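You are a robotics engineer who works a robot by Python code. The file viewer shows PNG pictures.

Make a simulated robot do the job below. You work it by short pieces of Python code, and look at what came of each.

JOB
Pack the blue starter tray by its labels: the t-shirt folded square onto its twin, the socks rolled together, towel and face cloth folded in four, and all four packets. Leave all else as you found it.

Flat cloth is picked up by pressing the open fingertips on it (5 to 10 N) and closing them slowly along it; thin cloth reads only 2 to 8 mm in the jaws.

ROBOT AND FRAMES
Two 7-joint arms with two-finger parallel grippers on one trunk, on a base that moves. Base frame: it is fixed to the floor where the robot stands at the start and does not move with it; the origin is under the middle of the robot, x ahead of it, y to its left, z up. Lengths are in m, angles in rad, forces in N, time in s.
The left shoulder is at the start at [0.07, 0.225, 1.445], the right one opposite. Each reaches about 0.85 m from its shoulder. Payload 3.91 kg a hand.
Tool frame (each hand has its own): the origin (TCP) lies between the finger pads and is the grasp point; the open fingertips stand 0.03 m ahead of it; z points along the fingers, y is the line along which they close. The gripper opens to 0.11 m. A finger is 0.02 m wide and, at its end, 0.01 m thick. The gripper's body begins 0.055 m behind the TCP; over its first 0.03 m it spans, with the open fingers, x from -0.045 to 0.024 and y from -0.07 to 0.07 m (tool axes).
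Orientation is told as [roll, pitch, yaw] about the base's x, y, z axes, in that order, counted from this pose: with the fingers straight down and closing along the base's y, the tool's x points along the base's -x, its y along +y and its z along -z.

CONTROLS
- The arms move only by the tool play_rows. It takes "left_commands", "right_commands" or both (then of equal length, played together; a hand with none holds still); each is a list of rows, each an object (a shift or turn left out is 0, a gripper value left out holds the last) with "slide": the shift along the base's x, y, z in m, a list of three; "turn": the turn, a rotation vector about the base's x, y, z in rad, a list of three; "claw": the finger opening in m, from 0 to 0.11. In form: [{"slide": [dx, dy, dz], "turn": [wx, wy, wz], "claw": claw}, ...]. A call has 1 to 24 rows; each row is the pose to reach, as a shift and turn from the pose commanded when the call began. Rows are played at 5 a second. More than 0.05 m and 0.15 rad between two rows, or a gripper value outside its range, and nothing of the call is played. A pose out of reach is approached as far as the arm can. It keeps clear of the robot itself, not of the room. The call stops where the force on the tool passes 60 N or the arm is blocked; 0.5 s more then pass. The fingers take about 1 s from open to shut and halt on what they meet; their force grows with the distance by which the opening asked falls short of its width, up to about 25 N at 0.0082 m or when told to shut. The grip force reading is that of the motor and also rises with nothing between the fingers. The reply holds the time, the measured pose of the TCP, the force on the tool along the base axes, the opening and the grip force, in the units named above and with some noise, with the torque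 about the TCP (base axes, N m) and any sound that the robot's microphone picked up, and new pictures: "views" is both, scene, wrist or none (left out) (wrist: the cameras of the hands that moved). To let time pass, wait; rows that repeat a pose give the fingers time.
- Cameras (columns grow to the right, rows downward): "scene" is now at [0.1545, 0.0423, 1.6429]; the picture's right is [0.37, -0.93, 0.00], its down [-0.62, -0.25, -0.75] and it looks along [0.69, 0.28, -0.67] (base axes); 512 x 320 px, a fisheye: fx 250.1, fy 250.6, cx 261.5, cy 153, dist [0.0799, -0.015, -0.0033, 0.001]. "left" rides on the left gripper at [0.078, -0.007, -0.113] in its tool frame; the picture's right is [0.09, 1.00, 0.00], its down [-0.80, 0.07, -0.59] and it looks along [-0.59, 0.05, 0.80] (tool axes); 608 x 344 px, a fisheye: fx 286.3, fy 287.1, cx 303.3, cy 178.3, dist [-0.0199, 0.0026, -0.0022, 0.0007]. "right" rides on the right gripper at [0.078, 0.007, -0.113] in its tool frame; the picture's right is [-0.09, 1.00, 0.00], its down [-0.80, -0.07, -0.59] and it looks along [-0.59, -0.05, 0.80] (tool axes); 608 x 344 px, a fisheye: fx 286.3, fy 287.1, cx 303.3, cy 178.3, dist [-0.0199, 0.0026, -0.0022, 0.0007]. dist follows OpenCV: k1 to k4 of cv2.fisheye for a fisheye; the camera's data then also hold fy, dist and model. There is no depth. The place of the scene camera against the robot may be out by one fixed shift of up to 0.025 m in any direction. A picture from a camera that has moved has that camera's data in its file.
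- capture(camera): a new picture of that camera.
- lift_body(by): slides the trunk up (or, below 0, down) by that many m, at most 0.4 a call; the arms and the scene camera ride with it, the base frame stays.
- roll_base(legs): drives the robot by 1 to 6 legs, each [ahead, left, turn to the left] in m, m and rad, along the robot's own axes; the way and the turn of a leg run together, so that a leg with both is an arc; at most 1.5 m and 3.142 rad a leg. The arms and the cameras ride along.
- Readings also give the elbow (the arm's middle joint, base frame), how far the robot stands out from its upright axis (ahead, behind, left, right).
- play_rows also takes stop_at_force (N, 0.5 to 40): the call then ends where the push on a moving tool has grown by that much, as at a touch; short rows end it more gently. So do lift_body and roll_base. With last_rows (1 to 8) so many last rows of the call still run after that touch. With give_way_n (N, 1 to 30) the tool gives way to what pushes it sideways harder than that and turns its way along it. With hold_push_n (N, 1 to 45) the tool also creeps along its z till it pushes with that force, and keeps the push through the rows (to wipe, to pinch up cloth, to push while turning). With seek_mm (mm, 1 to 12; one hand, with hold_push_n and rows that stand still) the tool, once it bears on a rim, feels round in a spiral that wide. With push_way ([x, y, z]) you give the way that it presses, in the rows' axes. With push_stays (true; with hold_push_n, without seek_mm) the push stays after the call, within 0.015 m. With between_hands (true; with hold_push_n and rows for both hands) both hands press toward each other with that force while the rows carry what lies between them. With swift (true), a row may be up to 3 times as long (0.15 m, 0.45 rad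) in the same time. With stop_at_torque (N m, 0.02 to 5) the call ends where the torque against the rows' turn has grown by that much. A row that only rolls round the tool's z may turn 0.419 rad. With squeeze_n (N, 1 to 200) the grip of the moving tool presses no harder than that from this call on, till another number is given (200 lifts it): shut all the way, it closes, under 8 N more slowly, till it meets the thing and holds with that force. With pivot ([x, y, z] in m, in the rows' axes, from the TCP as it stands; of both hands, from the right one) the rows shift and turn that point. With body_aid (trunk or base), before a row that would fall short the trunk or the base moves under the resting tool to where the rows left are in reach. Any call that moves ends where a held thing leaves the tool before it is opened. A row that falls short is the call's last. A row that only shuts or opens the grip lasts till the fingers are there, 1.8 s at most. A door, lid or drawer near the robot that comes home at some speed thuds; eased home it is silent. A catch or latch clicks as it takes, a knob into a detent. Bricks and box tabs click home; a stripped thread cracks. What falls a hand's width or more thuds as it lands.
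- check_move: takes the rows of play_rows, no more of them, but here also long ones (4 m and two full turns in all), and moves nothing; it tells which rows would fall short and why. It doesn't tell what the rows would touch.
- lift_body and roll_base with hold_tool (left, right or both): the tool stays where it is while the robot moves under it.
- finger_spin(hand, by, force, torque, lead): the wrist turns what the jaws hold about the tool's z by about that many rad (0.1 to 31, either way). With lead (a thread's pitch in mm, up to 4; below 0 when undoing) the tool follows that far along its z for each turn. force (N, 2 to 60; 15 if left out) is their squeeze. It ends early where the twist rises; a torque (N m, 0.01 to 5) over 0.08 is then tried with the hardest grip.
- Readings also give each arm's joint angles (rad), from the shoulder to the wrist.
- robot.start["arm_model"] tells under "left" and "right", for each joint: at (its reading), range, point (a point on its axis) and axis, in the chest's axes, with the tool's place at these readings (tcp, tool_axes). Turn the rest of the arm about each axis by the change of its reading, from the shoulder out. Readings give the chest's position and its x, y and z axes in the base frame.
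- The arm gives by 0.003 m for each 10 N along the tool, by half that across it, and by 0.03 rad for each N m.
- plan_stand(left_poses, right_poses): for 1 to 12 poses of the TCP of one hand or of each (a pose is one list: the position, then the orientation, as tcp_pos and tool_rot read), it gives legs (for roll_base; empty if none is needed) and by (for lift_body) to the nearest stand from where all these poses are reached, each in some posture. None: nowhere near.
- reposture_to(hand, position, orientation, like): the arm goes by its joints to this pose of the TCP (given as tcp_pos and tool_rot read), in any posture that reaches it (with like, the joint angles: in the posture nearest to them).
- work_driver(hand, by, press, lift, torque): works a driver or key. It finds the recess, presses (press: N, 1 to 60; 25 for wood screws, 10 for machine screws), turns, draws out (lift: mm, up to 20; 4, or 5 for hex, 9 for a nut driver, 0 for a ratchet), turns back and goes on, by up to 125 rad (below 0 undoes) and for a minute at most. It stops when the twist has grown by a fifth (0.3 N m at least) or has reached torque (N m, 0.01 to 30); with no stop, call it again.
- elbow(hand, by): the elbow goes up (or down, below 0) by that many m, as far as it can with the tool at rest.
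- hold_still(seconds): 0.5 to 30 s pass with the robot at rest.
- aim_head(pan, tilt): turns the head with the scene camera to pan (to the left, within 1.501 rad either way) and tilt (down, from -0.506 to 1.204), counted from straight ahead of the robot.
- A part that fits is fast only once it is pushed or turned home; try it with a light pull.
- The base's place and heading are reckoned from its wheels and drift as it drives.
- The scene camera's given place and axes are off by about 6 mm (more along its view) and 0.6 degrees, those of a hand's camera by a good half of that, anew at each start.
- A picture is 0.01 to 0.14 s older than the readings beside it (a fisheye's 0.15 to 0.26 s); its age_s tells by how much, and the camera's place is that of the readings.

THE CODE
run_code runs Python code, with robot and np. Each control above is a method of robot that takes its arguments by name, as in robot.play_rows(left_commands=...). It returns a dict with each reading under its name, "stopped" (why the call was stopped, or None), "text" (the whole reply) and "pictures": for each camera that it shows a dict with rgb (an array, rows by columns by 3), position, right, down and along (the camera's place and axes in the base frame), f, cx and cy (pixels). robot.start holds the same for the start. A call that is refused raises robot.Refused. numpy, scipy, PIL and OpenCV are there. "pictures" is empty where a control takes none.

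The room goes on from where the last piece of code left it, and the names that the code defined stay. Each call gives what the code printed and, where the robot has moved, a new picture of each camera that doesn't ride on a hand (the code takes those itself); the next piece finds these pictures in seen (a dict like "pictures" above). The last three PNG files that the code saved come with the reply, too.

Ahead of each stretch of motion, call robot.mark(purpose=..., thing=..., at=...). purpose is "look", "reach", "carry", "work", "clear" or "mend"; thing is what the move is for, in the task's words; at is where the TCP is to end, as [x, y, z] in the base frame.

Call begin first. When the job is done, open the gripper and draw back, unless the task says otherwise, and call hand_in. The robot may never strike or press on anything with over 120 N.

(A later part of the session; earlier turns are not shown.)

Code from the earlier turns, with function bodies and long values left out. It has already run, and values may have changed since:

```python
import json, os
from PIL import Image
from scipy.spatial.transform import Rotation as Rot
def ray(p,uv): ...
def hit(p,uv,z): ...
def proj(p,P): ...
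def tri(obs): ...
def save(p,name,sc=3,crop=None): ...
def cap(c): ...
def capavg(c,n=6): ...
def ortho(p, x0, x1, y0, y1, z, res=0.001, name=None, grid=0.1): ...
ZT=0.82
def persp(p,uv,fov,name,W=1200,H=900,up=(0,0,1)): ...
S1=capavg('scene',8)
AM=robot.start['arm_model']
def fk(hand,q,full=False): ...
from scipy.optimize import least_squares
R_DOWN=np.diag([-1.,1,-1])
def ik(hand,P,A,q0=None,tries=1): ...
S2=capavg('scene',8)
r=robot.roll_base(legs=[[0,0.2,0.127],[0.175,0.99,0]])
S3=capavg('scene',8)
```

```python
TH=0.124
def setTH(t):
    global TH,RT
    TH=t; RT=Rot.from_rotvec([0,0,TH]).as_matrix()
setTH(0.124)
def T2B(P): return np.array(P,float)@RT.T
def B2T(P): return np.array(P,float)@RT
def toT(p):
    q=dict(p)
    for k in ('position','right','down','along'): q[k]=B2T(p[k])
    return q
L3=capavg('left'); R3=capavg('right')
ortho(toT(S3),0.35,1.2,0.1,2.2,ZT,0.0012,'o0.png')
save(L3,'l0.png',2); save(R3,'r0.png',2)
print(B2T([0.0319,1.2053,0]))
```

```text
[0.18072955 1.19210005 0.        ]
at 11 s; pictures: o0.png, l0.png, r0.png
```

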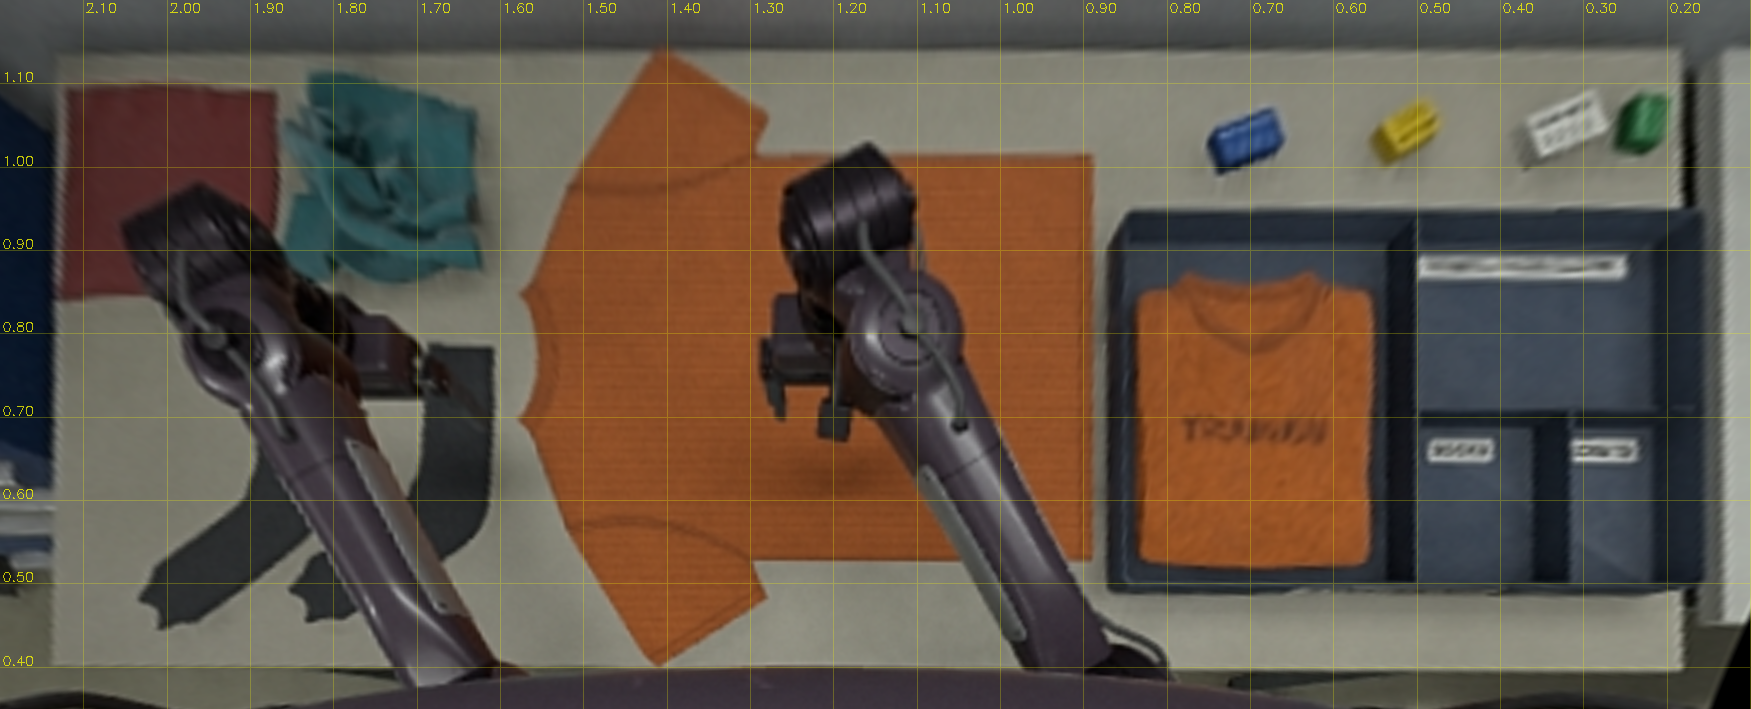

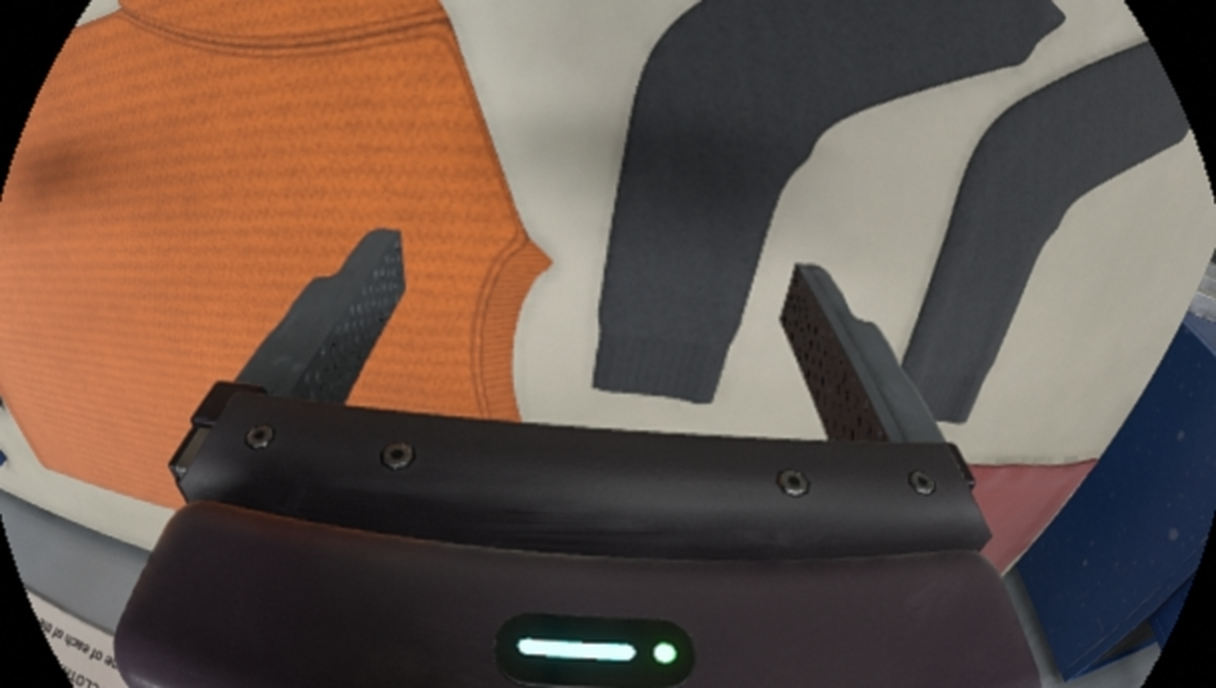

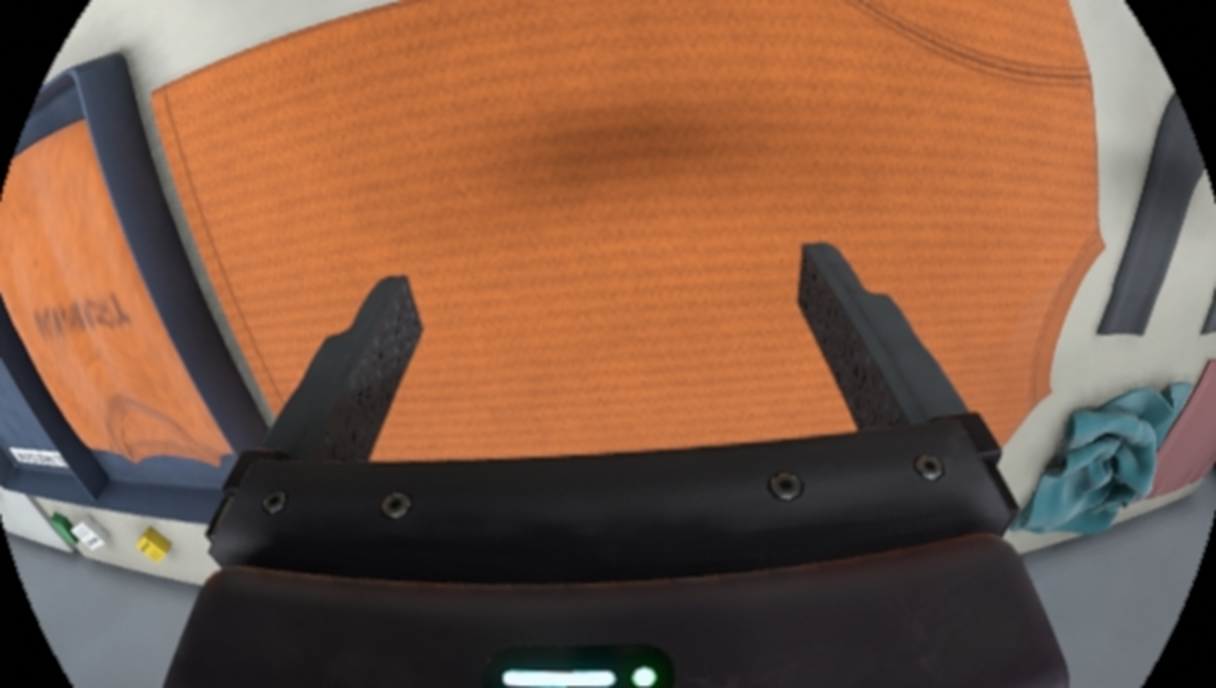

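```python
S,L,R=toT(S3),toT(L3),toT(R3)
np.set_printoptions(precision=4,suppress=True)
pts={'collar near':[(S,(470/3,472/3)),(L,(276,131)),(R,(552.5,123))],
'sock cuff r':[(S,(459/3,410/3)),(L,(296.5,193.5)),(R,(548.5,167))],
'hem near':[(S,(1054/3,605/3)),(R,(76,46))],
'shoulder near':[(S,(498/3,575/3)),(L,(224,8)),(R,(545,37))],
'tray nl rim':[(S,(1080/3,632/3)),(R,(36,35))],
'twin collar L':[(S,(1093/3,351/3)),(R,(110,234))],
'twin collar R':[(S,(1190/3,354/3)),(R,(66,232))],
}
for k,o in pts.items():
    print(k,tri(o)); print('   ',[hit(p,uv,ZT)[0] for p,uv in o])
a=ortho(R,0.4,1.15,0.5,1.7,ZT,0.001,'o1.png'); b=ortho(L,0.4,1.15,1.1,2.2,ZT,0.001,'o2.png')
ortho(S,0.4,1.15,0.1,1.0,0.845,0.0007,'o0.png',grid=0.05);
```

```text
collar near (array([0.6988, 1.5815, 0.8236]), [array([-1.9, -1.6]), array([-3.2, -1.6]), array([-2.1, -2.7])])
    [array([0.6941, 1.5745, 0.82  ]), array([0.7024, 1.5849, 0.82  ]), array([0.7054, 1.5942, 0.82  ])]
sock cuff r (array([0.7846, 1.611 , 0.827 ]), [array([-1.4, -1.5]), array([-2.8, -1.1]), array([-1.1, -2.6])])
    [array([0.7821, 1.6073, 0.82  ]), array([0.7917, 1.6149, 0.82  ]), array([0.7962, 1.6271, 0.82  ])]
hem near (array([0.5279, 0.8923, 0.8285]), [array([ 0.4, -0.9]), array([ 0.8, -2.4])])
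    [array([0.5272, 0.891 , 0.82  ]), array([0.5302, 0.8813, 0.82  ])]
shoulder near (array([0.5657, 1.5232, 0.822 ]), [array([-1.8, -0.6]), array([-2.7,  0.6]), array([-2.8, -2.1])])
    [array([0.5643, 1.5171, 0.82  ]), array([0.5651, 1.5255, 0.82  ]), array([0.5678, 1.5321, 0.82  ])]
tray nl rim (array([0.4873, 0.8877, 0.8884]), [array([ 1.3, -2.7]), array([ 2.4, -7.3])])
    [array([0.4949, 0.8644, 0.82  ]), array([0.48  , 0.7947, 0.82  ])]
twin collar L (array([0.8622, 0.7876, 0.8396]), [array([-0.5, -1.1]), array([-1.2, -2.2])])
    [array([0.8708, 0.7765, 0.82  ]), array([0.8891, 0.7604, 0.82  ])]
twin collar R (array([0.8588, 0.644 , 0.8441]), [array([-0.3, -0.9]), array([-0.7, -1.6])])
    [array([0.8714, 0.6267, 0.82  ]), array([0.8895, 0.5975, 0.82  ])]
at 11 s; pictures: o1.png, o2.png, o0.png
```

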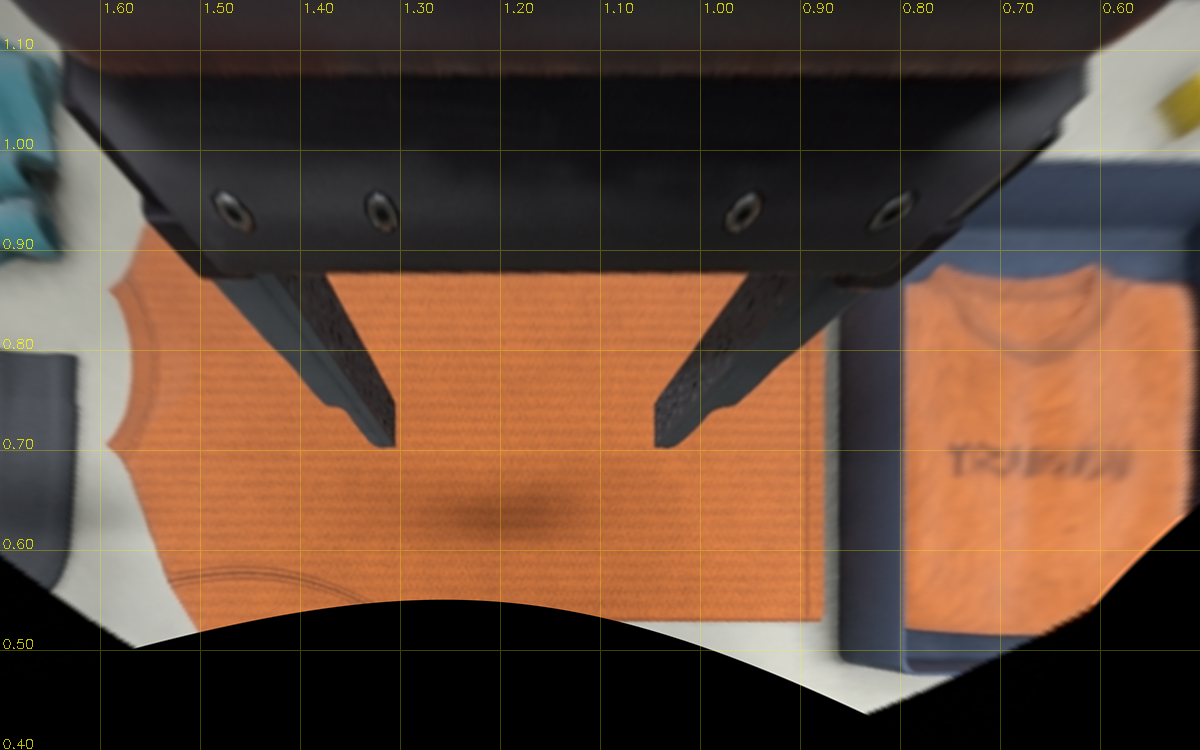

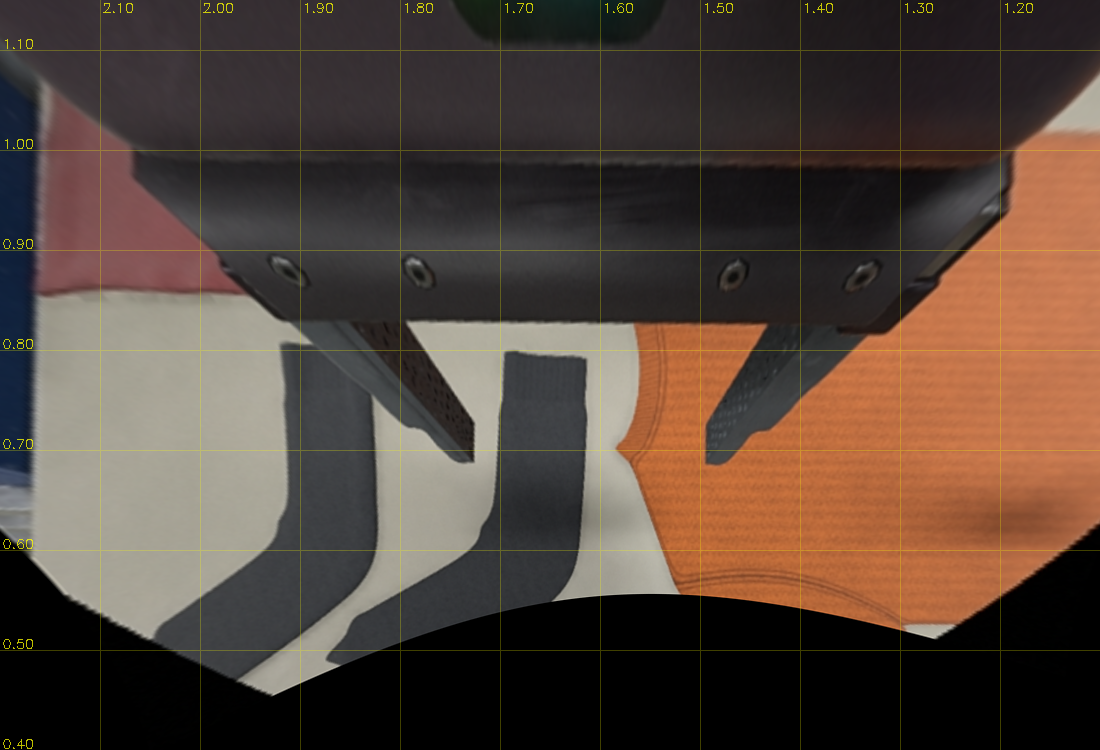

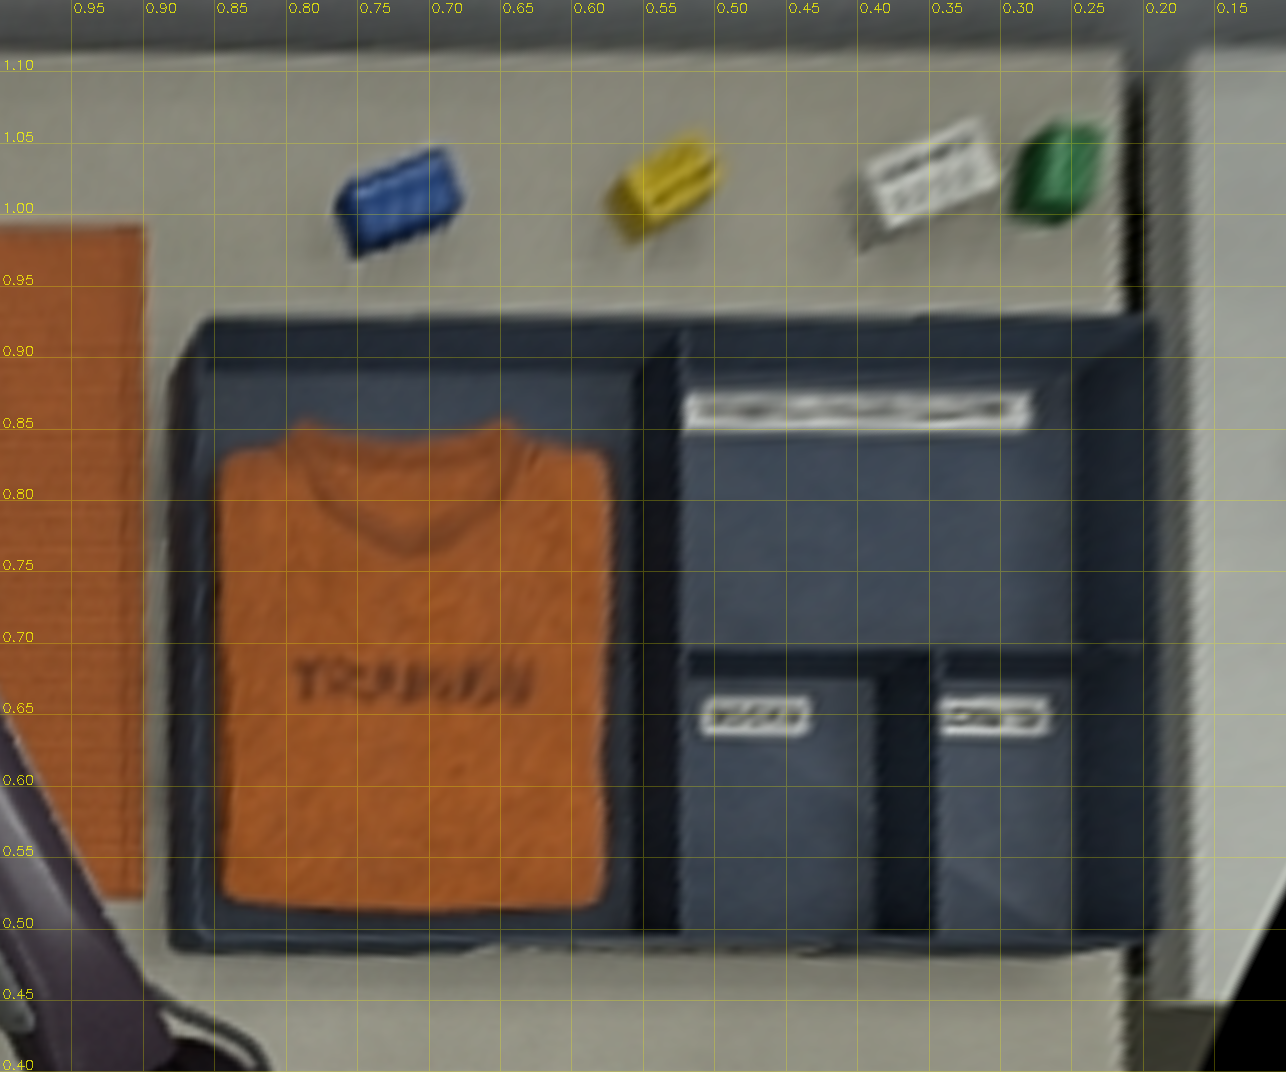

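```python
from scipy.spatial.transform import Slerp
from scipy.interpolate import PchipInterpolator
ZT=0.823
cur=r; cmd={}
def meas(h):
    return B2T(cur[h+'_tcp_pos']), RT.T@Rot.from_euler('xyz',cur[h+'_tool_rot']).as_matrix()@R_DOWN
def sync(hs=('left','right')):
    for h in hs: cmd[h]=meas(h)
claw={'left':0.11,'right':0.11}
sync()
def ori(yaw=0,fwd=0,left=0):
    # yaw about vertical, then fingers tilted toward +x (fwd) and toward +y (left)
    return (Rot.from_rotvec([left,-fwd,0])*Rot.from_rotvec([0,0,yaw])).as_matrix()@R_DOWN
def tip(h,m=False):
    P,A=meas(h) if m else cmd[h]; return P+0.03*A[:,2]
def status():
    for h in ('left','right'):
        P,A=meas(h)
        print(h,'tip',np.round(P+0.03*A[:,2],4),'z',np.round(A[:,2],2),'y',np.round(A[:,1],2),'w',cur[h+'_width'],'gf',cur[h+'_grip_force'],'F',np.round(B2T(cur[h+'_contact_force']),1),'elb',np.round(B2T(cur[h+'_elbow']),2),'q',np.round(cur[h+'_joint angles'],2))
    b=cur['robot x, y, heading']
    print('base',np.round(B2T([b[0],b[1],0])[:2],3),round(b[2]-TH,3),'chest z',cur['chest position'][2],'t',cur['clock'],'stopped',cur['stopped'])
    ex=[l for l in cur['text'].split('\n') if not l.startswith(('clock','left_','right_','trunk travel','robot x','stands out','chest','head pan'))]
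    if ex: print('EXTRA',ex)
def curve(h,wps,n=400):
    # wps: list of (tip, A or None, claw or None); returns dense smooth curve from the commanded pose
    Ps=[tip(h)];As=[cmd[h][1]];Cs=[claw[h]]
    for w in wps:
        w=tuple(w)+(None,)*(3-len(w))
        Ps.append(np.array(w[0],float) if w[0] is not None else Ps[-1]);As.append(w[1] if w[1] is not None else As[-1]);Cs.append(w[2] if w[2] is not None else Cs[-1])
    return np.array(Ps),Rot.from_matrix(np.array(As)),np.array(Cs)
def plan(left=None,right=None,v=0.04,w=0.13,ease=True):
    W={h:curve(h,x) for h,x in (('left',left),('right',right)) if x is not None}
    m=len(next(iter(W.values()))[0]); seg=np.zeros(m-1)
    for h,(P,A,C) in W.items():
        assert len(P)==m
        tcp=P-0.03*A.as_matrix()[:,:,2]
        seg=np.maximum(seg,np.maximum(np.linalg.norm(np.diff(tcp,axis=0),axis=1)/v,(A[1:]*A[:-1].inv()).magnitude()/w))
        seg=np.maximum(seg,np.abs(np.diff(C))/0.025)
    seg=np.maximum(seg,0.3); s=np.r_[0,np.cumsum(seg)]
    n=int(np.ceil(s[-1]))+(1 if ease else 0)
    while True:
        wt=np.ones(n)
        if ease and n>2: wt[0]=wt[-1]=0.5
        u=np.minimum(np.cumsum(wt)/wt.sum()*s[-1],s[-1]); out={}; ok=True
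        for h,(P,A,C) in W.items():
            p=PchipInterpolator(s,P)(u); a=Slerp(s,A)(u); c=np.interp(u,s,C)
            tcp=p-0.03*a.as_matrix()[:,:,2]
            if np.linalg.norm(np.diff(np.vstack([cmd[h][0],tcp]),axis=0),axis=1).max()>0.048: ok=False
            out[h]=[(tcp[i],a[i].as_matrix(),float(c[i])) for i in range(n)]
        if ok: return out
        n+=1
def mkrows(h,poses):
    P0,A0=cmd[h]; rows=[]; c0=claw[h]
    for P,A,c in poses:
        d={'slide':[float(x) for x in T2B(P-P0)],'turn':[float(x) for x in T2B(Rot.from_matrix(A@A0.T).as_rotvec())]}
        if c is not None and abs(c-c0)>1e-6 and (abs(c-c0)>=0.0035 or c==poses[-1][2]): d['claw']=float(np.clip(c,0,0.11)); c0=c
        rows.append(d)
    return rows,c0
def play(out,**kw):
    global cur
    n=len(next(iter(out.values()))); k=int(np.ceil(n/24)); m=int(np.ceil(n/k))
    for i in range(0,n,m):
        a={};cs={}
        for h in out: a[h+'_commands'],cs[h]=mkrows(h,out[h][i:i+m])
        cur=robot.play_rows(**a,**kw)
        for h in out:
            claw[h]=cs[h]; cmd[h]=out[h][i:i+m][-1][:2]
        if cur['stopped'] or 'hold_push_n' in kw or 'give_way_n' in kw: sync(out.keys())
        else:
            for h in out:
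                e=np.linalg.norm(meas(h)[0]-cmd[h][0])
                if e>0.008: print('SHORT',h,round(e,4))
        if cur['stopped']: print('STOPPED',cur['stopped']); return False
    return True
def go(left=None,right=None,v=0.04,w=0.13,ease=True,**kw): return play(plan(left,right,v,w,ease),**kw)
def check(left=None,right=None):
    a={}
    for h,wps in (('left',left),('right',right)):
        if wps is None: continue
        P,A,C=curve(h,wps); A=A.as_matrix()
        a[h+'_commands']=mkrows(h,[(P[i]-0.03*A[i][:,2],A[i],None) for i in range(1,len(P))])[0]
    print(robot.check_move(**a)['text'])
def mark(p,thing,at): robot.mark(purpose=p,thing=thing,at=[float(x) for x in T2B(np.array(at,float)+[0,0,0.03])])
def roll(legs,**kw):
    global cur
    cur=robot.roll_base(legs=legs,**kw); sync()
def lift(by,**kw):
    global cur
    cur=robot.lift_body(by=by,**kw); sync()
def look(c='scene',n=5): return toT(capavg(c,n))
def reach(h,tp,A,base,cz,q0=None,tries=3):
    Rb=Rot.from_rotvec([0,0,base[2] if len(base)>2 else 0]).as_matrix()
    P=Rb.T@(np.array(tp)-0.03*A[:,2]-np.array([base[0],base[1],cz]))-[0.004,0,0]
    q,e=ik(h,P,Rb.T@A,q0,tries); return round(e,4),np.round(q,2),np.round(Rb@fk(h,q,True)[2][3]+[base[0],base[1],cz],2)
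status()
H=np.pi/2
for cz in (1.3,1.24):
    print(cz)
    print(reach('left',[0.4445,1.41,ZT],ori(-H),(0.18,1.192),cz))
    print(reach('right',[0.5625,0.912,ZT],ori(H),(0.18,1.192),cz))
    print(reach('left',[0.62,1.425,ZT+0.01],ori(-H,-0.6),(0.03,1.192),cz))
    print(reach('left',[0.62,1.425,ZT+0.01],ori(-H,-0.6),(0.10,1.192),cz))
    print(reach('right',[0.5,0.927,ZT+0.01],ori(H,-0.6),(0.03,1.192),cz))
    print(reach('left',[0.895,1.425,ZT],ori(-H),(0.22,1.192),cz))
```

```text
left tip [0.6297 1.6098 0.9691] z [-0. -0. -1.] y [ 0.  1. -0.] w 0.11 gf 0.1 F [-2.4  0.3 -0.6] elb [0.31 1.44 1.15] q [ 0.13  0.06  0.47  1.6  -0.01 -1.74 -0.47]
right tip [0.6241 1.1872 0.9997] z [-0. -0. -1.] y [ 0.  1. -0.] w 0.11 gf 0.1 F [-1.2 -0.2 -0.4] elb [0.32 1.   1.15] q [ 0.17 -0.08 -0.56  1.62  0.09 -1.81  0.47]
base [0.181 1.192] 0.0 chest z 1.4448 t 10.6 stopped None
1.3
(np.float64(0.0), array([-0.61, -0.16,  0.17,  2.24, -0.6 , -1.63, -1.21]), array([0.09, 1.37, 1.05]))
(np.float64(0.0), array([-0.12, -0.19,  0.41,  1.91, -0.7 , -1.77, -1.31]), array([0.23, 1.01, 1.  ]))
(np.float64(0.0375), array([ 1.09,  0.01, -0.  ,  0.12,  0.  , -1.74, -1.59]), array([0.37, 1.42, 1.18]))
(np.float64(0.0), array([ 0.82,  0.02,  0.17,  0.53, -0.42, -1.98, -1.22]), array([0.4 , 1.42, 1.11]))
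(np.float64(0.0091), array([ 1.36,  0.12, -2.54,  0.55, -1.44,  0.96,  0.31]), array([0.39, 0.94, 1.22]))
(np.float64(0.0), array([ 1.01,  0.03, -0.02,  0.29, -0.14, -1.3 , -1.45]), array([0.55, 1.43, 1.16]))
1.24
(np.float64(0.0), array([-0.61, -0.22,  0.14,  2.41, -0.44, -1.8 , -1.38]), array([0.09, 1.35, 0.99]))
(np.float64(0.0), array([-0.09, -0.21,  0.36,  2.06, -0.49, -1.94, -1.5 ]), array([0.24, 1.02, 0.95]))
(np.float64(0.0189), array([ 1.17,  0.01, -0.  ,  0.12,  0.  , -1.86, -1.59]), array([0.38, 1.42, 1.14]))
(np.float64(0.0126), array([ 1.12, -0.07, -0.33,  0.06,  1.  , -1.98, -2.52]), array([0.44, 1.39, 1.13]))
(np.float64(0.0495), array([ 1.06, -0.02, -0.37,  0.06,  1.16, -1.98, -2.72]), array([0.37, 0.98, 1.11]))
(np.float64(0.0), array([ 0.91,  0.05,  0.03,  0.62, -0.34, -1.54, -1.28]), array([0.54, 1.43, 1.07]))
at 11 s; pictures: none, as the robot has not moved
```

```python
mark('reach','t-shirt',[0.4445,1.41,ZT])
go(left=[([0.4445,1.41,1.01],ori(-H),0.045)],right=[([0.5625,0.914,1.01],ori(H),0.045)])
lift(-0.14)
status()
L=look('left');R=look('right')
save(L,'l0.png',2); save(R,'r0.png',2)
a=ortho(L,0.34,0.6,1.25,1.5,ZT,0.0005,'oa.png',0.02); b=ortho(R,0.44,0.70,0.83,1.08,ZT,0.0005,'ob.png',0.02)
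def side(names,out):
    ims=[Image.open(n) for n in names]; W=sum(i.width for i in ims); Hh=max(i.height for i in ims)
    o=Image.new('RGB',(W,Hh)); x=0
    for i in ims: o.paste(i,(x,0)); x+=i.width
    o.save(out)
    for n in names: os.remove(n)
side(['oa.png','ob.png'],'o0.png')
```

```text
SHORT left 0.2202
SHORT right 0.2447
left tip [0.5923 1.5699 0.8389] z [ 0. -0. -1.] y [ 0.3   0.95 -0.  ] w 0.0971 gf 0.1 F [-3.2  0.9  4.2] elb [0.27 1.42 1.  ] q [ 0.   -0.03  0.47  1.8  -0.11 -1.78 -0.66]
right tip [0.6146 1.1528 0.8629] z [-0. -0. -1.] y [-0.18  0.98 -0.  ] w 0.0971 gf 0.0 F [ 0.5 -0.2 -0.7] elb [0.29 1.02 1.01] q [ 0.08 -0.14 -0.33  1.7  -0.41 -1.85  0.56]
base [0.181 1.192] 0.0 chest z 1.3048 t 15.6 stopped None
at 16 s; pictures: scene, l0.png, r0.png, o0.png
```

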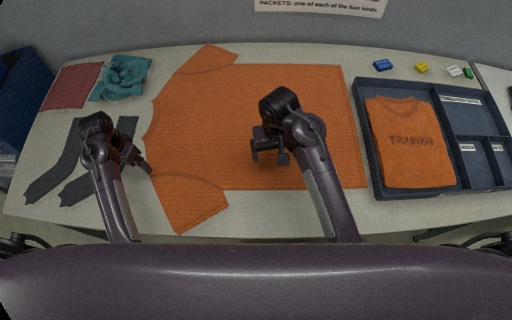

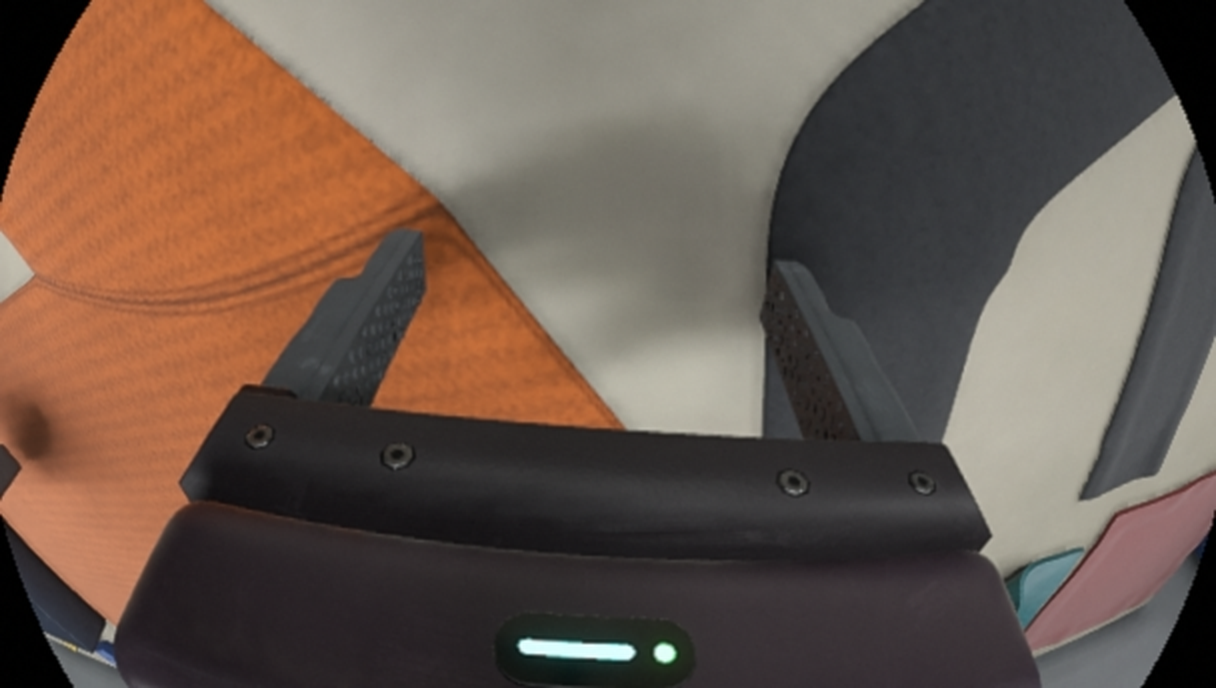

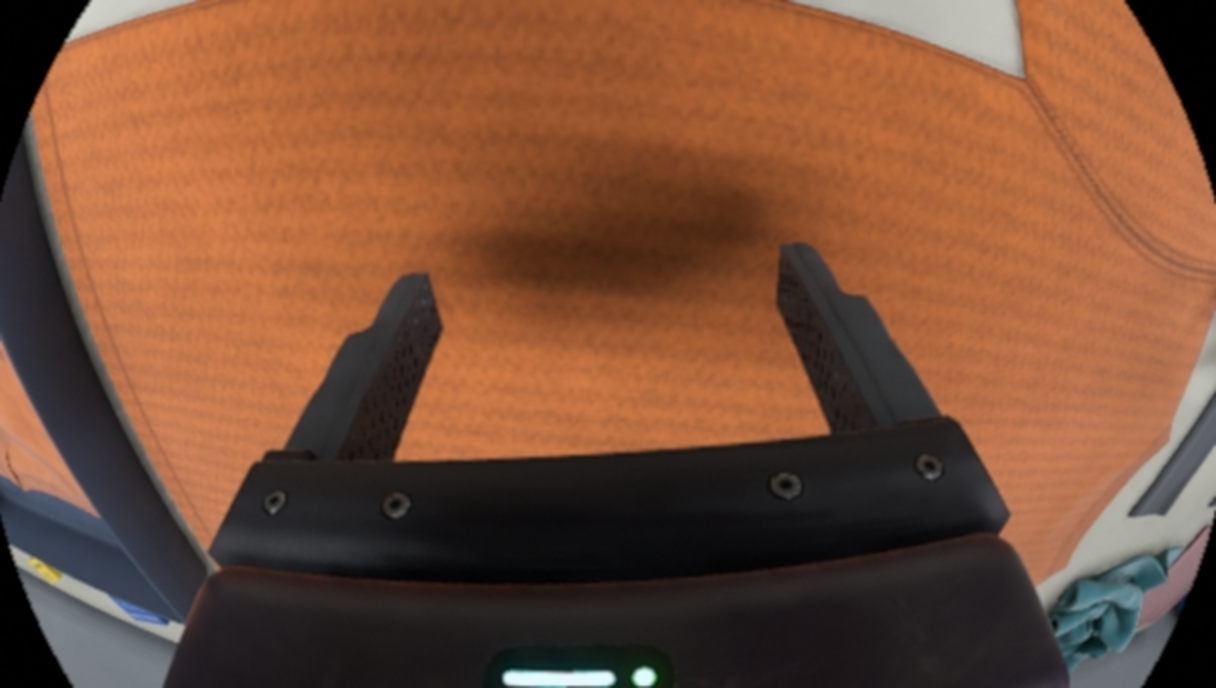

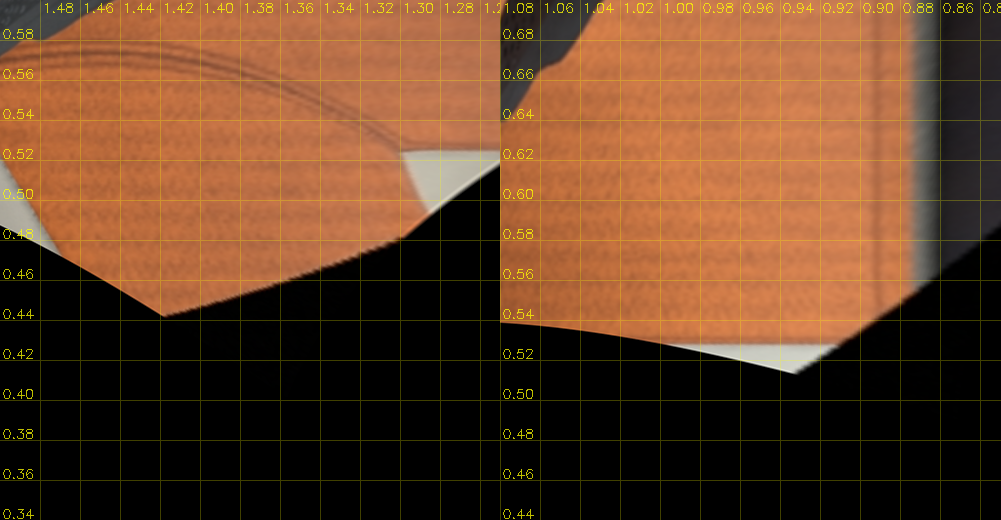

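```python
claw['left']=claw['right']=0.097
print(cur['text'][-400:])
check(left=[([0.58,1.56,0.88],None),([0.4445,1.41,0.87],ori(-H))])
check(right=[([0.60,1.1,0.90],None),([0.5625,0.914,0.90],ori(H))])
check(right=[([0.60,1.1,0.90],None),([0.5625,0.914,0.90],ori(-H))])
```

```text
rce: 0.0
right_joint angles: [0.084, -0.143, -0.332, 1.7, -0.414, -1.848, 0.557]
right_elbow: [0.165, 1.044, 1.012]
trunk travel left (down, up): [-0.8, 0.14]
robot x, y, heading: [0.0318, 1.2049, 0.124]
stands out: [0.49, 0.26, 0.44, 0.29]
chest position: [0.0344, 1.206, 1.3048]
chest axes: [[0.9928, 0.1197, -0.0027], [-0.1197, 0.9928, -0.001], [0.0026, 0.0013, 1.0]]
head pan, tilt: [-0.002, 1.1]
every row is in reach
right hand would fall short: row 1, 2 (row 1: the arm would meet the robot's body; short by 0.066 m and 0.0 rad; another posture of the arm reaches the last pose; with body_aid the robot looks for a place from which the rows are in reach)
right hand would fall short: row 1, 2 (row 1: the arm would meet the robot's body; short by 0.066 m and 0.0 rad; another posture of the arm reaches the last pose; with body_aid the robot looks for a place from which the rows are in reach)
at 16 s; pictures: scene
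```

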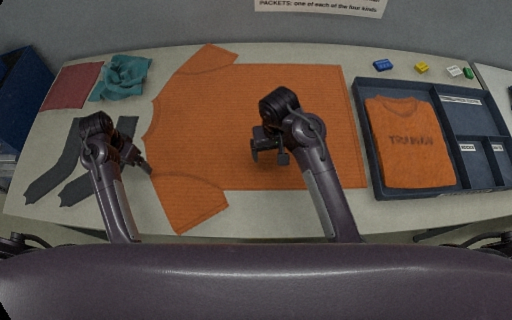

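```python
t=tip('right')
for d in ([0,0,0.04],[0.04,0,0.03],[0,-0.04,0],[0,0.04,0],[-0.04,0,0],[0.05,-0.05,0.03],[0.08,-0.2,0.04]):
    print(d,end=' '); check(right=[(t+d,None)])
print(robot.elbow.__doc__)
for by in (0.0,):
    print(reach('right',[0.5625,0.914,0.9],ori(H),(0.18,1.192),1.305,q0=[0,0.4,-0.3,1.8,-0.4,-1.6,-1]))
```

```text
[0, 0, 0.04] right hand would fall short: row 1 (row 1: the arm would meet the robot's body; short by 0.04 m and 0.0 rad; another posture of the arm reaches the last pose; with body_aid the robot looks for a place from which the rows are in reach)
[0.04, 0, 0.03] right hand would fall short: row 1 (row 1: the arm would meet the robot's body; short by 0.05 m and 0.0 rad; another posture of the arm reaches the last pose; with body_aid the robot looks for a place from which the rows are in reach)
[0, -0.04, 0] right hand would fall short: row 1 (row 1: the arm would meet the robot's body; short by 0.04 m and 0.0 rad; another posture of the arm reaches the last pose; with body_aid the robot looks for a place from which the rows are in reach)
[0, 0.04, 0] right hand would fall short: row 1 (row 1: the arm would meet the robot's body; short by 0.009 m and 0.0 rad; another posture of the arm reaches the last pose; with body_aid the robot looks for a place from which the rows are in reach)
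[-0.04, 0, 0] every row is in reach
[0.05, -0.05, 0.03] right hand would fall short: row 1 (row 1: the arm would meet the robot's body; short by 0.077 m and 0.0 rad; another posture of the arm reaches the last pose; with body_aid the robot looks for a place from which the rows are in reach)
[0.08, -0.2, 0.04] right hand would fall short: row 1 (row 1: the arm would meet the robot's body; short by 0.219 m and 0.0 rad; another posture of the arm reaches the last pose; with body_aid the robot looks for a place from which the rows are in reach)
None
(np.float64(0.0), array([-0.12, -0.13,  0.26,  2.09, -0.25, -1.96, -1.61]), array([0.23, 1.  , 1.01]))
at 16 s; pictures: scene
```

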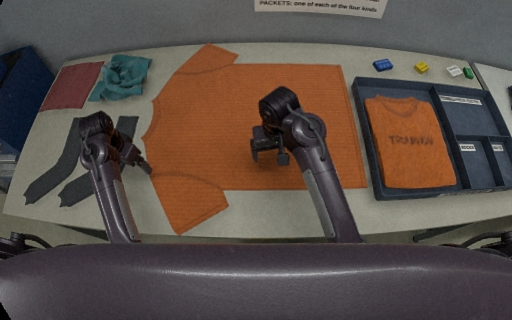

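```python
def chk(out):
    a={}
    for h in out:
        o=out[h]; 
        if len(o)>24: o=[o[int(round(i))] for i in np.linspace(0,len(o)-1,24)]
        a[h+'_commands']=[{k:v for k,v in d.items() if k!='claw'} for d in mkrows(h,o)[0]]
    t=robot.check_move(**a)['text']
    return t
def play(out,force=False,**kw):
    global cur
    if not force:
        t=chk(out)
        if 'every row is in reach' not in t: raise RuntimeError(t)
    n=len(next(iter(out.values()))); k=int(np.ceil(n/24)); m=int(np.ceil(n/k))
    for i in range(0,n,m):
        a={};cs={}
        for h in out: a[h+'_commands'],cs[h]=mkrows(h,out[h][i:i+m])
        cur=robot.play_rows(**a,**kw)
        for h in out:
            claw[h]=cs[h]; cmd[h]=out[h][i:i+m][-1][:2]
        if cur['stopped'] or 'hold_push_n' in kw or 'give_way_n' in kw: sync(out.keys())
        else:
            for h in out:
                e=np.linalg.norm(meas(h)[0]-cmd[h][0])
                if e>0.012:
                    sync(out.keys()); status(); raise RuntimeError('SHORT %s %.3f'%(h,e))
        if cur['stopped']:
            print('STOPPED',cur['stopped'])
            if 'stop_at_force' not in kw: status(); raise RuntimeError('stopped')
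            return False
    return True
Rw=[([0.62,1.10,0.885],ori(0.35,0.35),0.08),([0.59,0.99,0.89],ori(1.1,0.25),0.06),([0.5625,0.914,0.865],ori(H),0.045)]
Lw=[([0.56,1.53,0.87],ori(-0.6),0.08),([0.49,1.46,0.88],ori(-1.2),0.06),([0.4445,1.41,0.865],ori(-H),0.045)]
o=plan(left=Lw,right=Rw); print(len(o['left']),chk(o))
```

```text
14 right hand would fall short: row 9 (row 9: the arm would meet the robot's body; short by 0.007 m and 0.052 rad; another posture of the arm reaches the last pose; with body_aid the robot looks for a place from which the rows are in reach)
at 16 s; pictures: scene
```

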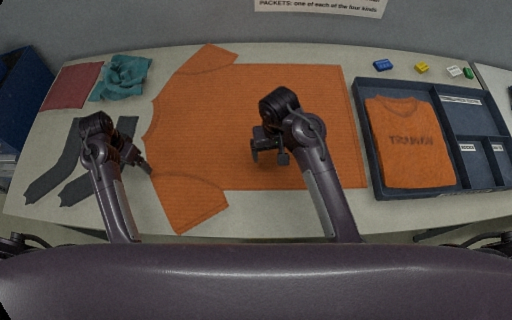

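```python
Rw=[([0.62,1.10,0.875],ori(0.4,0.35),0.08),([0.59,0.99,0.875],ori(1.3,0.35),0.06),([0.5625,0.914,0.865],ori(H),0.045)]
o=plan(left=Lw,right=Rw); t=chk(o); print(len(o['left']),t)
if 'every row' in t:
    mark('reach','t-shirt',[0.4445,1.41,ZT])
    play(o); status()
    L=look('left');R=look('right')
    save(L,'la.png',1.5); save(R,'ra.png',1.5); side(['la.png','ra.png'],'h.png')
    a=ortho(L,0.34,0.6,1.25,1.5,ZT,0.0005,'oa.png',0.02); b=ortho(R,0.44,0.70,0.83,1.08,ZT,0.0005,'ob.png',0.02)
    side(['oa.png','ob.png'],'o0.png')
```

```text
15 right hand would fall short: row 12 (row 12: the arm would meet the robot's body; short by 0.01 m and 0.07 rad; another posture of the arm reaches the last pose; with body_aid the robot looks for a place from which the rows are in reach)
at 16 s; pictures: scene
```

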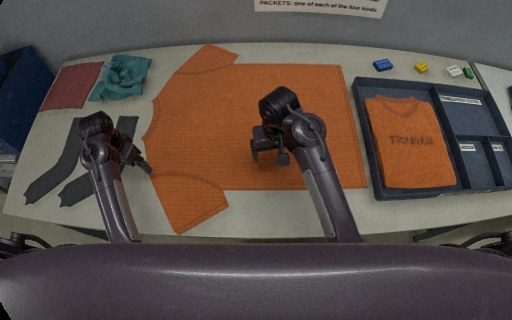

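```python
V={
'a':[([0.62,1.10,0.875],ori(0.4,0.35),0.08),([0.60,0.96,0.885],ori(H,0.35),0.06),([0.5625,0.914,0.865],ori(H),0.045)],
'b':[([0.60,1.05,0.875],ori(0.5,0.35),0.08),([0.57,0.93,0.885],ori(H,0.3),0.06),([0.5625,0.914,0.865],ori(H),0.045)],
'c':[([0.61,1.12,0.87],ori(0.4,0.35),0.08),([0.58,1.05,0.87],ori(H,0.2),0.06),([0.5625,0.914,0.865],ori(H),0.045)],
'd':[([0.60,1.12,0.87],ori(-0.3,0.0),0.08),([0.58,1.02,0.87],ori(-1.0,0.0),0.06),([0.5625,0.914,0.865],ori(-H),0.045)],
}
for k,v in V.items():
    o=plan(left=Lw,right=v); print(k,len(o['left']),chk(o))
```

```text
a 17 right hand would fall short: row 14 (row 14: the arm would meet the robot's body; short by 0.012 m and 0.07 rad; another posture of the arm reaches the last pose; with body_aid the robot looks for a place from which the rows are in reach)
b 16 every row is in reach
c 17 right hand would fall short: row 14 (row 14: the arm would meet the robot's body; short by 0.023 m and 0.052 rad; another posture of the arm reaches the last pose; with body_aid the robot looks for a place from which the rows are in reach)
d 15 every row is in reach
at 16 s; pictures: scene
```

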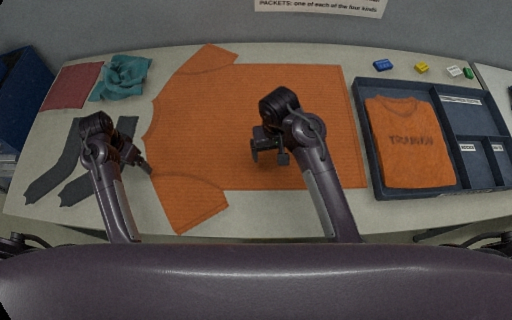

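```python
mark('reach','t-shirt',[0.4445,1.41,ZT])
go(left=Lw,right=V['b']); status()
def hands(name='h.png',sc=1.5):
    global L,R
    L=look('left',3);R=look('right',3)
    save(L,'la.png',sc); save(R,'ra.png',sc); side(['la.png','ra.png'],name)
hands()
a=ortho(L,0.34,0.6,1.25,1.5,ZT,0.0005,'oa.png',0.02); b=ortho(R,0.44,0.70,0.83,1.08,ZT,0.0005,'ob.png',0.02)
side(['oa.png','ob.png'],'o0.png')
```

```text
left tip [0.4447 1.4106 0.8645] z [ 0.  0. -1.] y [ 1.   -0.01  0.  ] w 0.0449 gf 0.0 F [0.  0.1 0.9] elb [0.09 1.38 1.06] q [-0.64 -0.13  0.09  2.36 -0.31 -1.71 -1.41]
right tip [0.5631 0.9146 0.8639] z [-0.01  0.   -1.  ] y [-1. -0.  0.] w 0.0449 gf 0.1 F [-0.7 -0.7 -0.2] elb [0.22 0.99 1.01] q [-0.16 -0.1   0.23  2.02 -0.2  -1.85 -1.62]
base [0.181 1.192] 0.0 chest z 1.3047 t 21.5 stopped None
EXTRA ["left joints allow a turn about the tool's z of: [0.175, -1.047]", "right joints allow a turn about the tool's z of: [1.047, -0.698]"]
at 21 s; pictures: scene, h.png, o0.png
```

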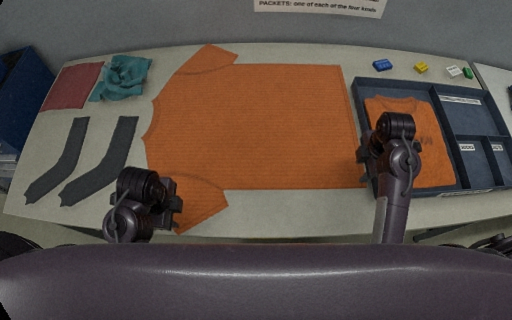

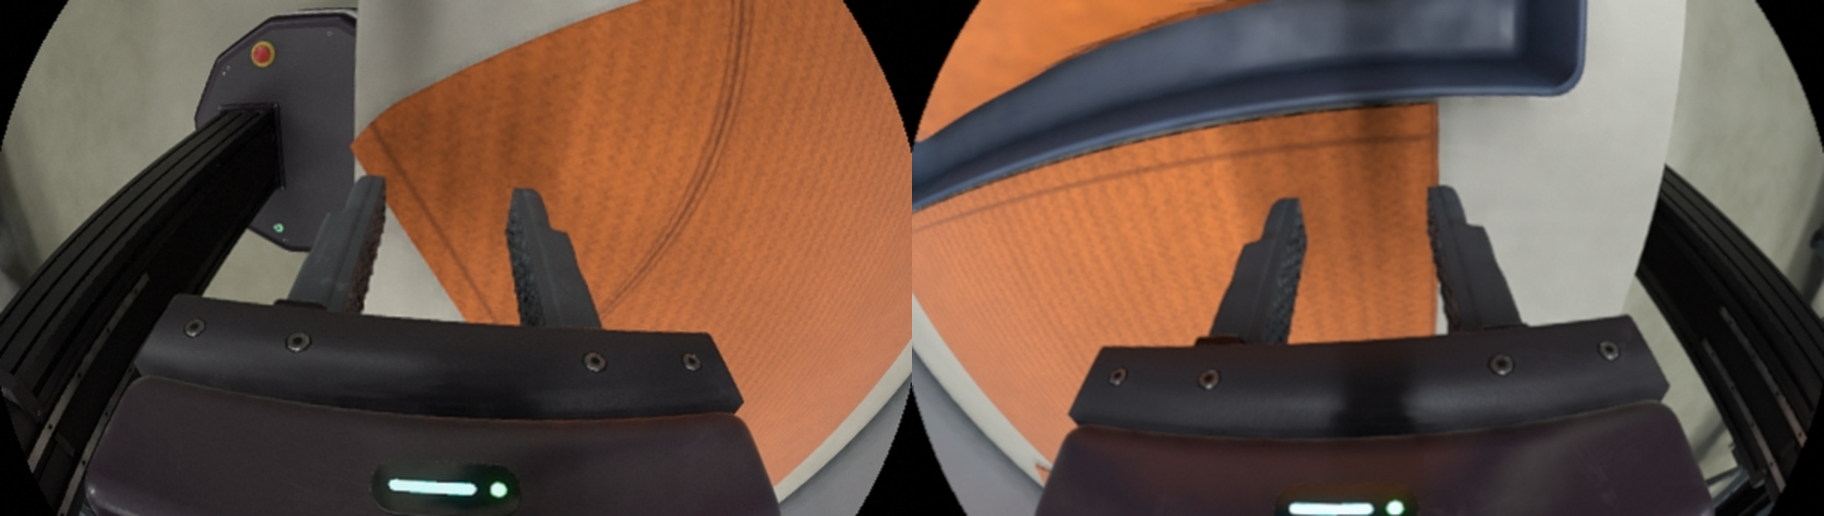

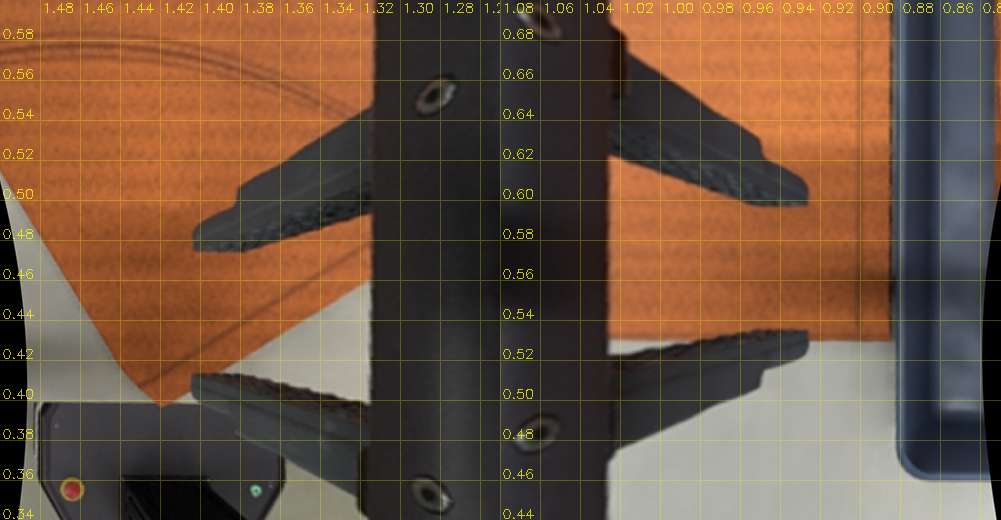

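```python
for z in (0.1,0.15,0.2,0.25,0.3):
    print(z,hit(L,[(274/1.5,110/1.5),(275/1.5,185/1.5),(222/1.5,110/1.5),(197/1.5,125/1.5)],z))
save(L,'l0.png',4,(0,0,300,344)); save(R,'r0.png',4,(400,0,608,344)); side(['l0.png','r0.png'],'h.png')
for bx in (0.28,0.30,0.32):
  for cz in (1.3,1.22,1.15):
    print(bx,cz,[reach('left',[1.125,1.41,ZT],ori(0,f),(bx,1.192),cz,tries=1)[0] for f in (0.3,0.6,0.9)],[reach('right',[1.0,0.92,ZT],ori(0,f),(bx,1.192),cz,tries=1)[0] for f in (0,0.3,0.6)])
```

```text
0.1 [[ 0.0488  1.2281  0.1   ]
 [ 0.0319  1.0348  0.1   ]
 [-0.0911  1.2337  0.1   ]
 [-0.1713  1.1992  0.1   ]]
0.15 [[ 0.0703  1.2425  0.15  ]
 [ 0.0544  1.0599  0.15  ]
 [-0.0619  1.2478  0.15  ]
 [-0.1376  1.2152  0.15  ]]
0.2 [[ 0.0919  1.2569  0.2   ]
 [ 0.0768  1.0849  0.2   ]
 [-0.0326  1.2619  0.2   ]
 [-0.104   1.2312  0.2   ]]
0.25 [[ 0.1134  1.2713  0.25  ]
 [ 0.0993  1.11    0.25  ]
 [-0.0034  1.276   0.25  ]
 [-0.0703  1.2472  0.25  ]]
0.3 [[ 0.1349  1.2857  0.3   ]
 [ 0.1217  1.1351  0.3   ]
 [ 0.0258  1.2901  0.3   ]
 [-0.0367  1.2632  0.3   ]]
0.28 1.3 [np.float64(0.0887), np.float64(0.0519), np.float64(0.0316)] [np.float64(0.0343), np.float64(0.0), np.float64(0.0)]
0.28 1.22 [np.float64(0.0655), np.float64(0.0235), np.float64(0.0)] [np.float64(0.0124), np.float64(0.0), np.float64(0.0)]
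0.28 1.15 [np.float64(0.0517), np.float64(0.0059), np.float64(0.0)] [np.float64(0.0001), np.float64(0.0), np.float64(0.0)]
0.3 1.3 [np.float64(0.0718), np.float64(0.0346), np.float64(0.0144)] [np.float64(0.0183), np.float64(0.0), np.float64(0.0)]
0.3 1.22 [np.float64(0.0483), np.float64(0.0058), np.float64(0.0)] [np.float64(0.0), np.float64(0.0), np.float64(0.0)]
0.3 1.15 [np.float64(0.0344), np.float64(0.0), np.float64(0.0)] [np.float64(0.0), np.float64(0.0), np.float64(0.0)]
0.32 1.3 [np.float64(0.0549), np.float64(0.0173), np.float64(0.0)] [np.float64(0.0024), np.float64(0.0), np.float64(0.0)]
0.32 1.22 [np.float64(0.0311), np.float64(0.0), np.float64(0.0)] [np.float64(0.0), np.float64(0.0), np.float64(0.0)]
0.32 1.15 [np.float64(0.0171), np.float64(0.0), np.float64(0.0)] [np.float64(0.0), np.float64(0.0), np.float64(0.0)]
at 21 s; pictures: none, as the robot has not moved
```

```python
for nm,p in (('L',L),('R',R)):
    for xr in (-0.05,0.05,0.14):
        print(nm,xr,[(z,tuple(proj(p,[0.181+xr,1.192,z])[0].round().astype(int).tolist())) for z in (0.8,0.85,0.9,0.95,1.0,1.05)])
```

```text
L -0.05 [(0.8, (83, 241)), (0.85, (68, 266)), (0.9, (54, 294)), (0.95, (41, 324)), (1.0, (28, 355)), (1.05, (18, 387))]
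L 0.05 [(0.8, (134, 252)), (0.85, (121, 281)), (0.9, (108, 314)), (0.95, (95, 349)), (1.0, (84, 386)), (1.05, (75, 424))]
L 0.14 [(0.8, (192, 262)), (0.85, (182, 294)), (0.9, (173, 331)), (0.95, (163, 371)), (1.0, (155, 413)), (1.05, (148, 456))]
R -0.05 [(0.8, (553, 251)), (0.85, (565, 272)), (0.9, (576, 294)), (0.95, (588, 317)), (1.0, (598, 341)), (1.05, (607, 366))]
R 0.05 [(0.8, (516, 262)), (0.85, (528, 286)), (0.9, (540, 311)), (0.95, (551, 338)), (1.0, (561, 366)), (1.05, (569, 394))]
R 0.14 [(0.8, (474, 273)), (0.85, (485, 299)), (0.9, (496, 328)), (0.95, (506, 358)), (1.0, (515, 390)), (1.05, (523, 422))]
at 21 s; pictures: none, as the robot has not moved
```

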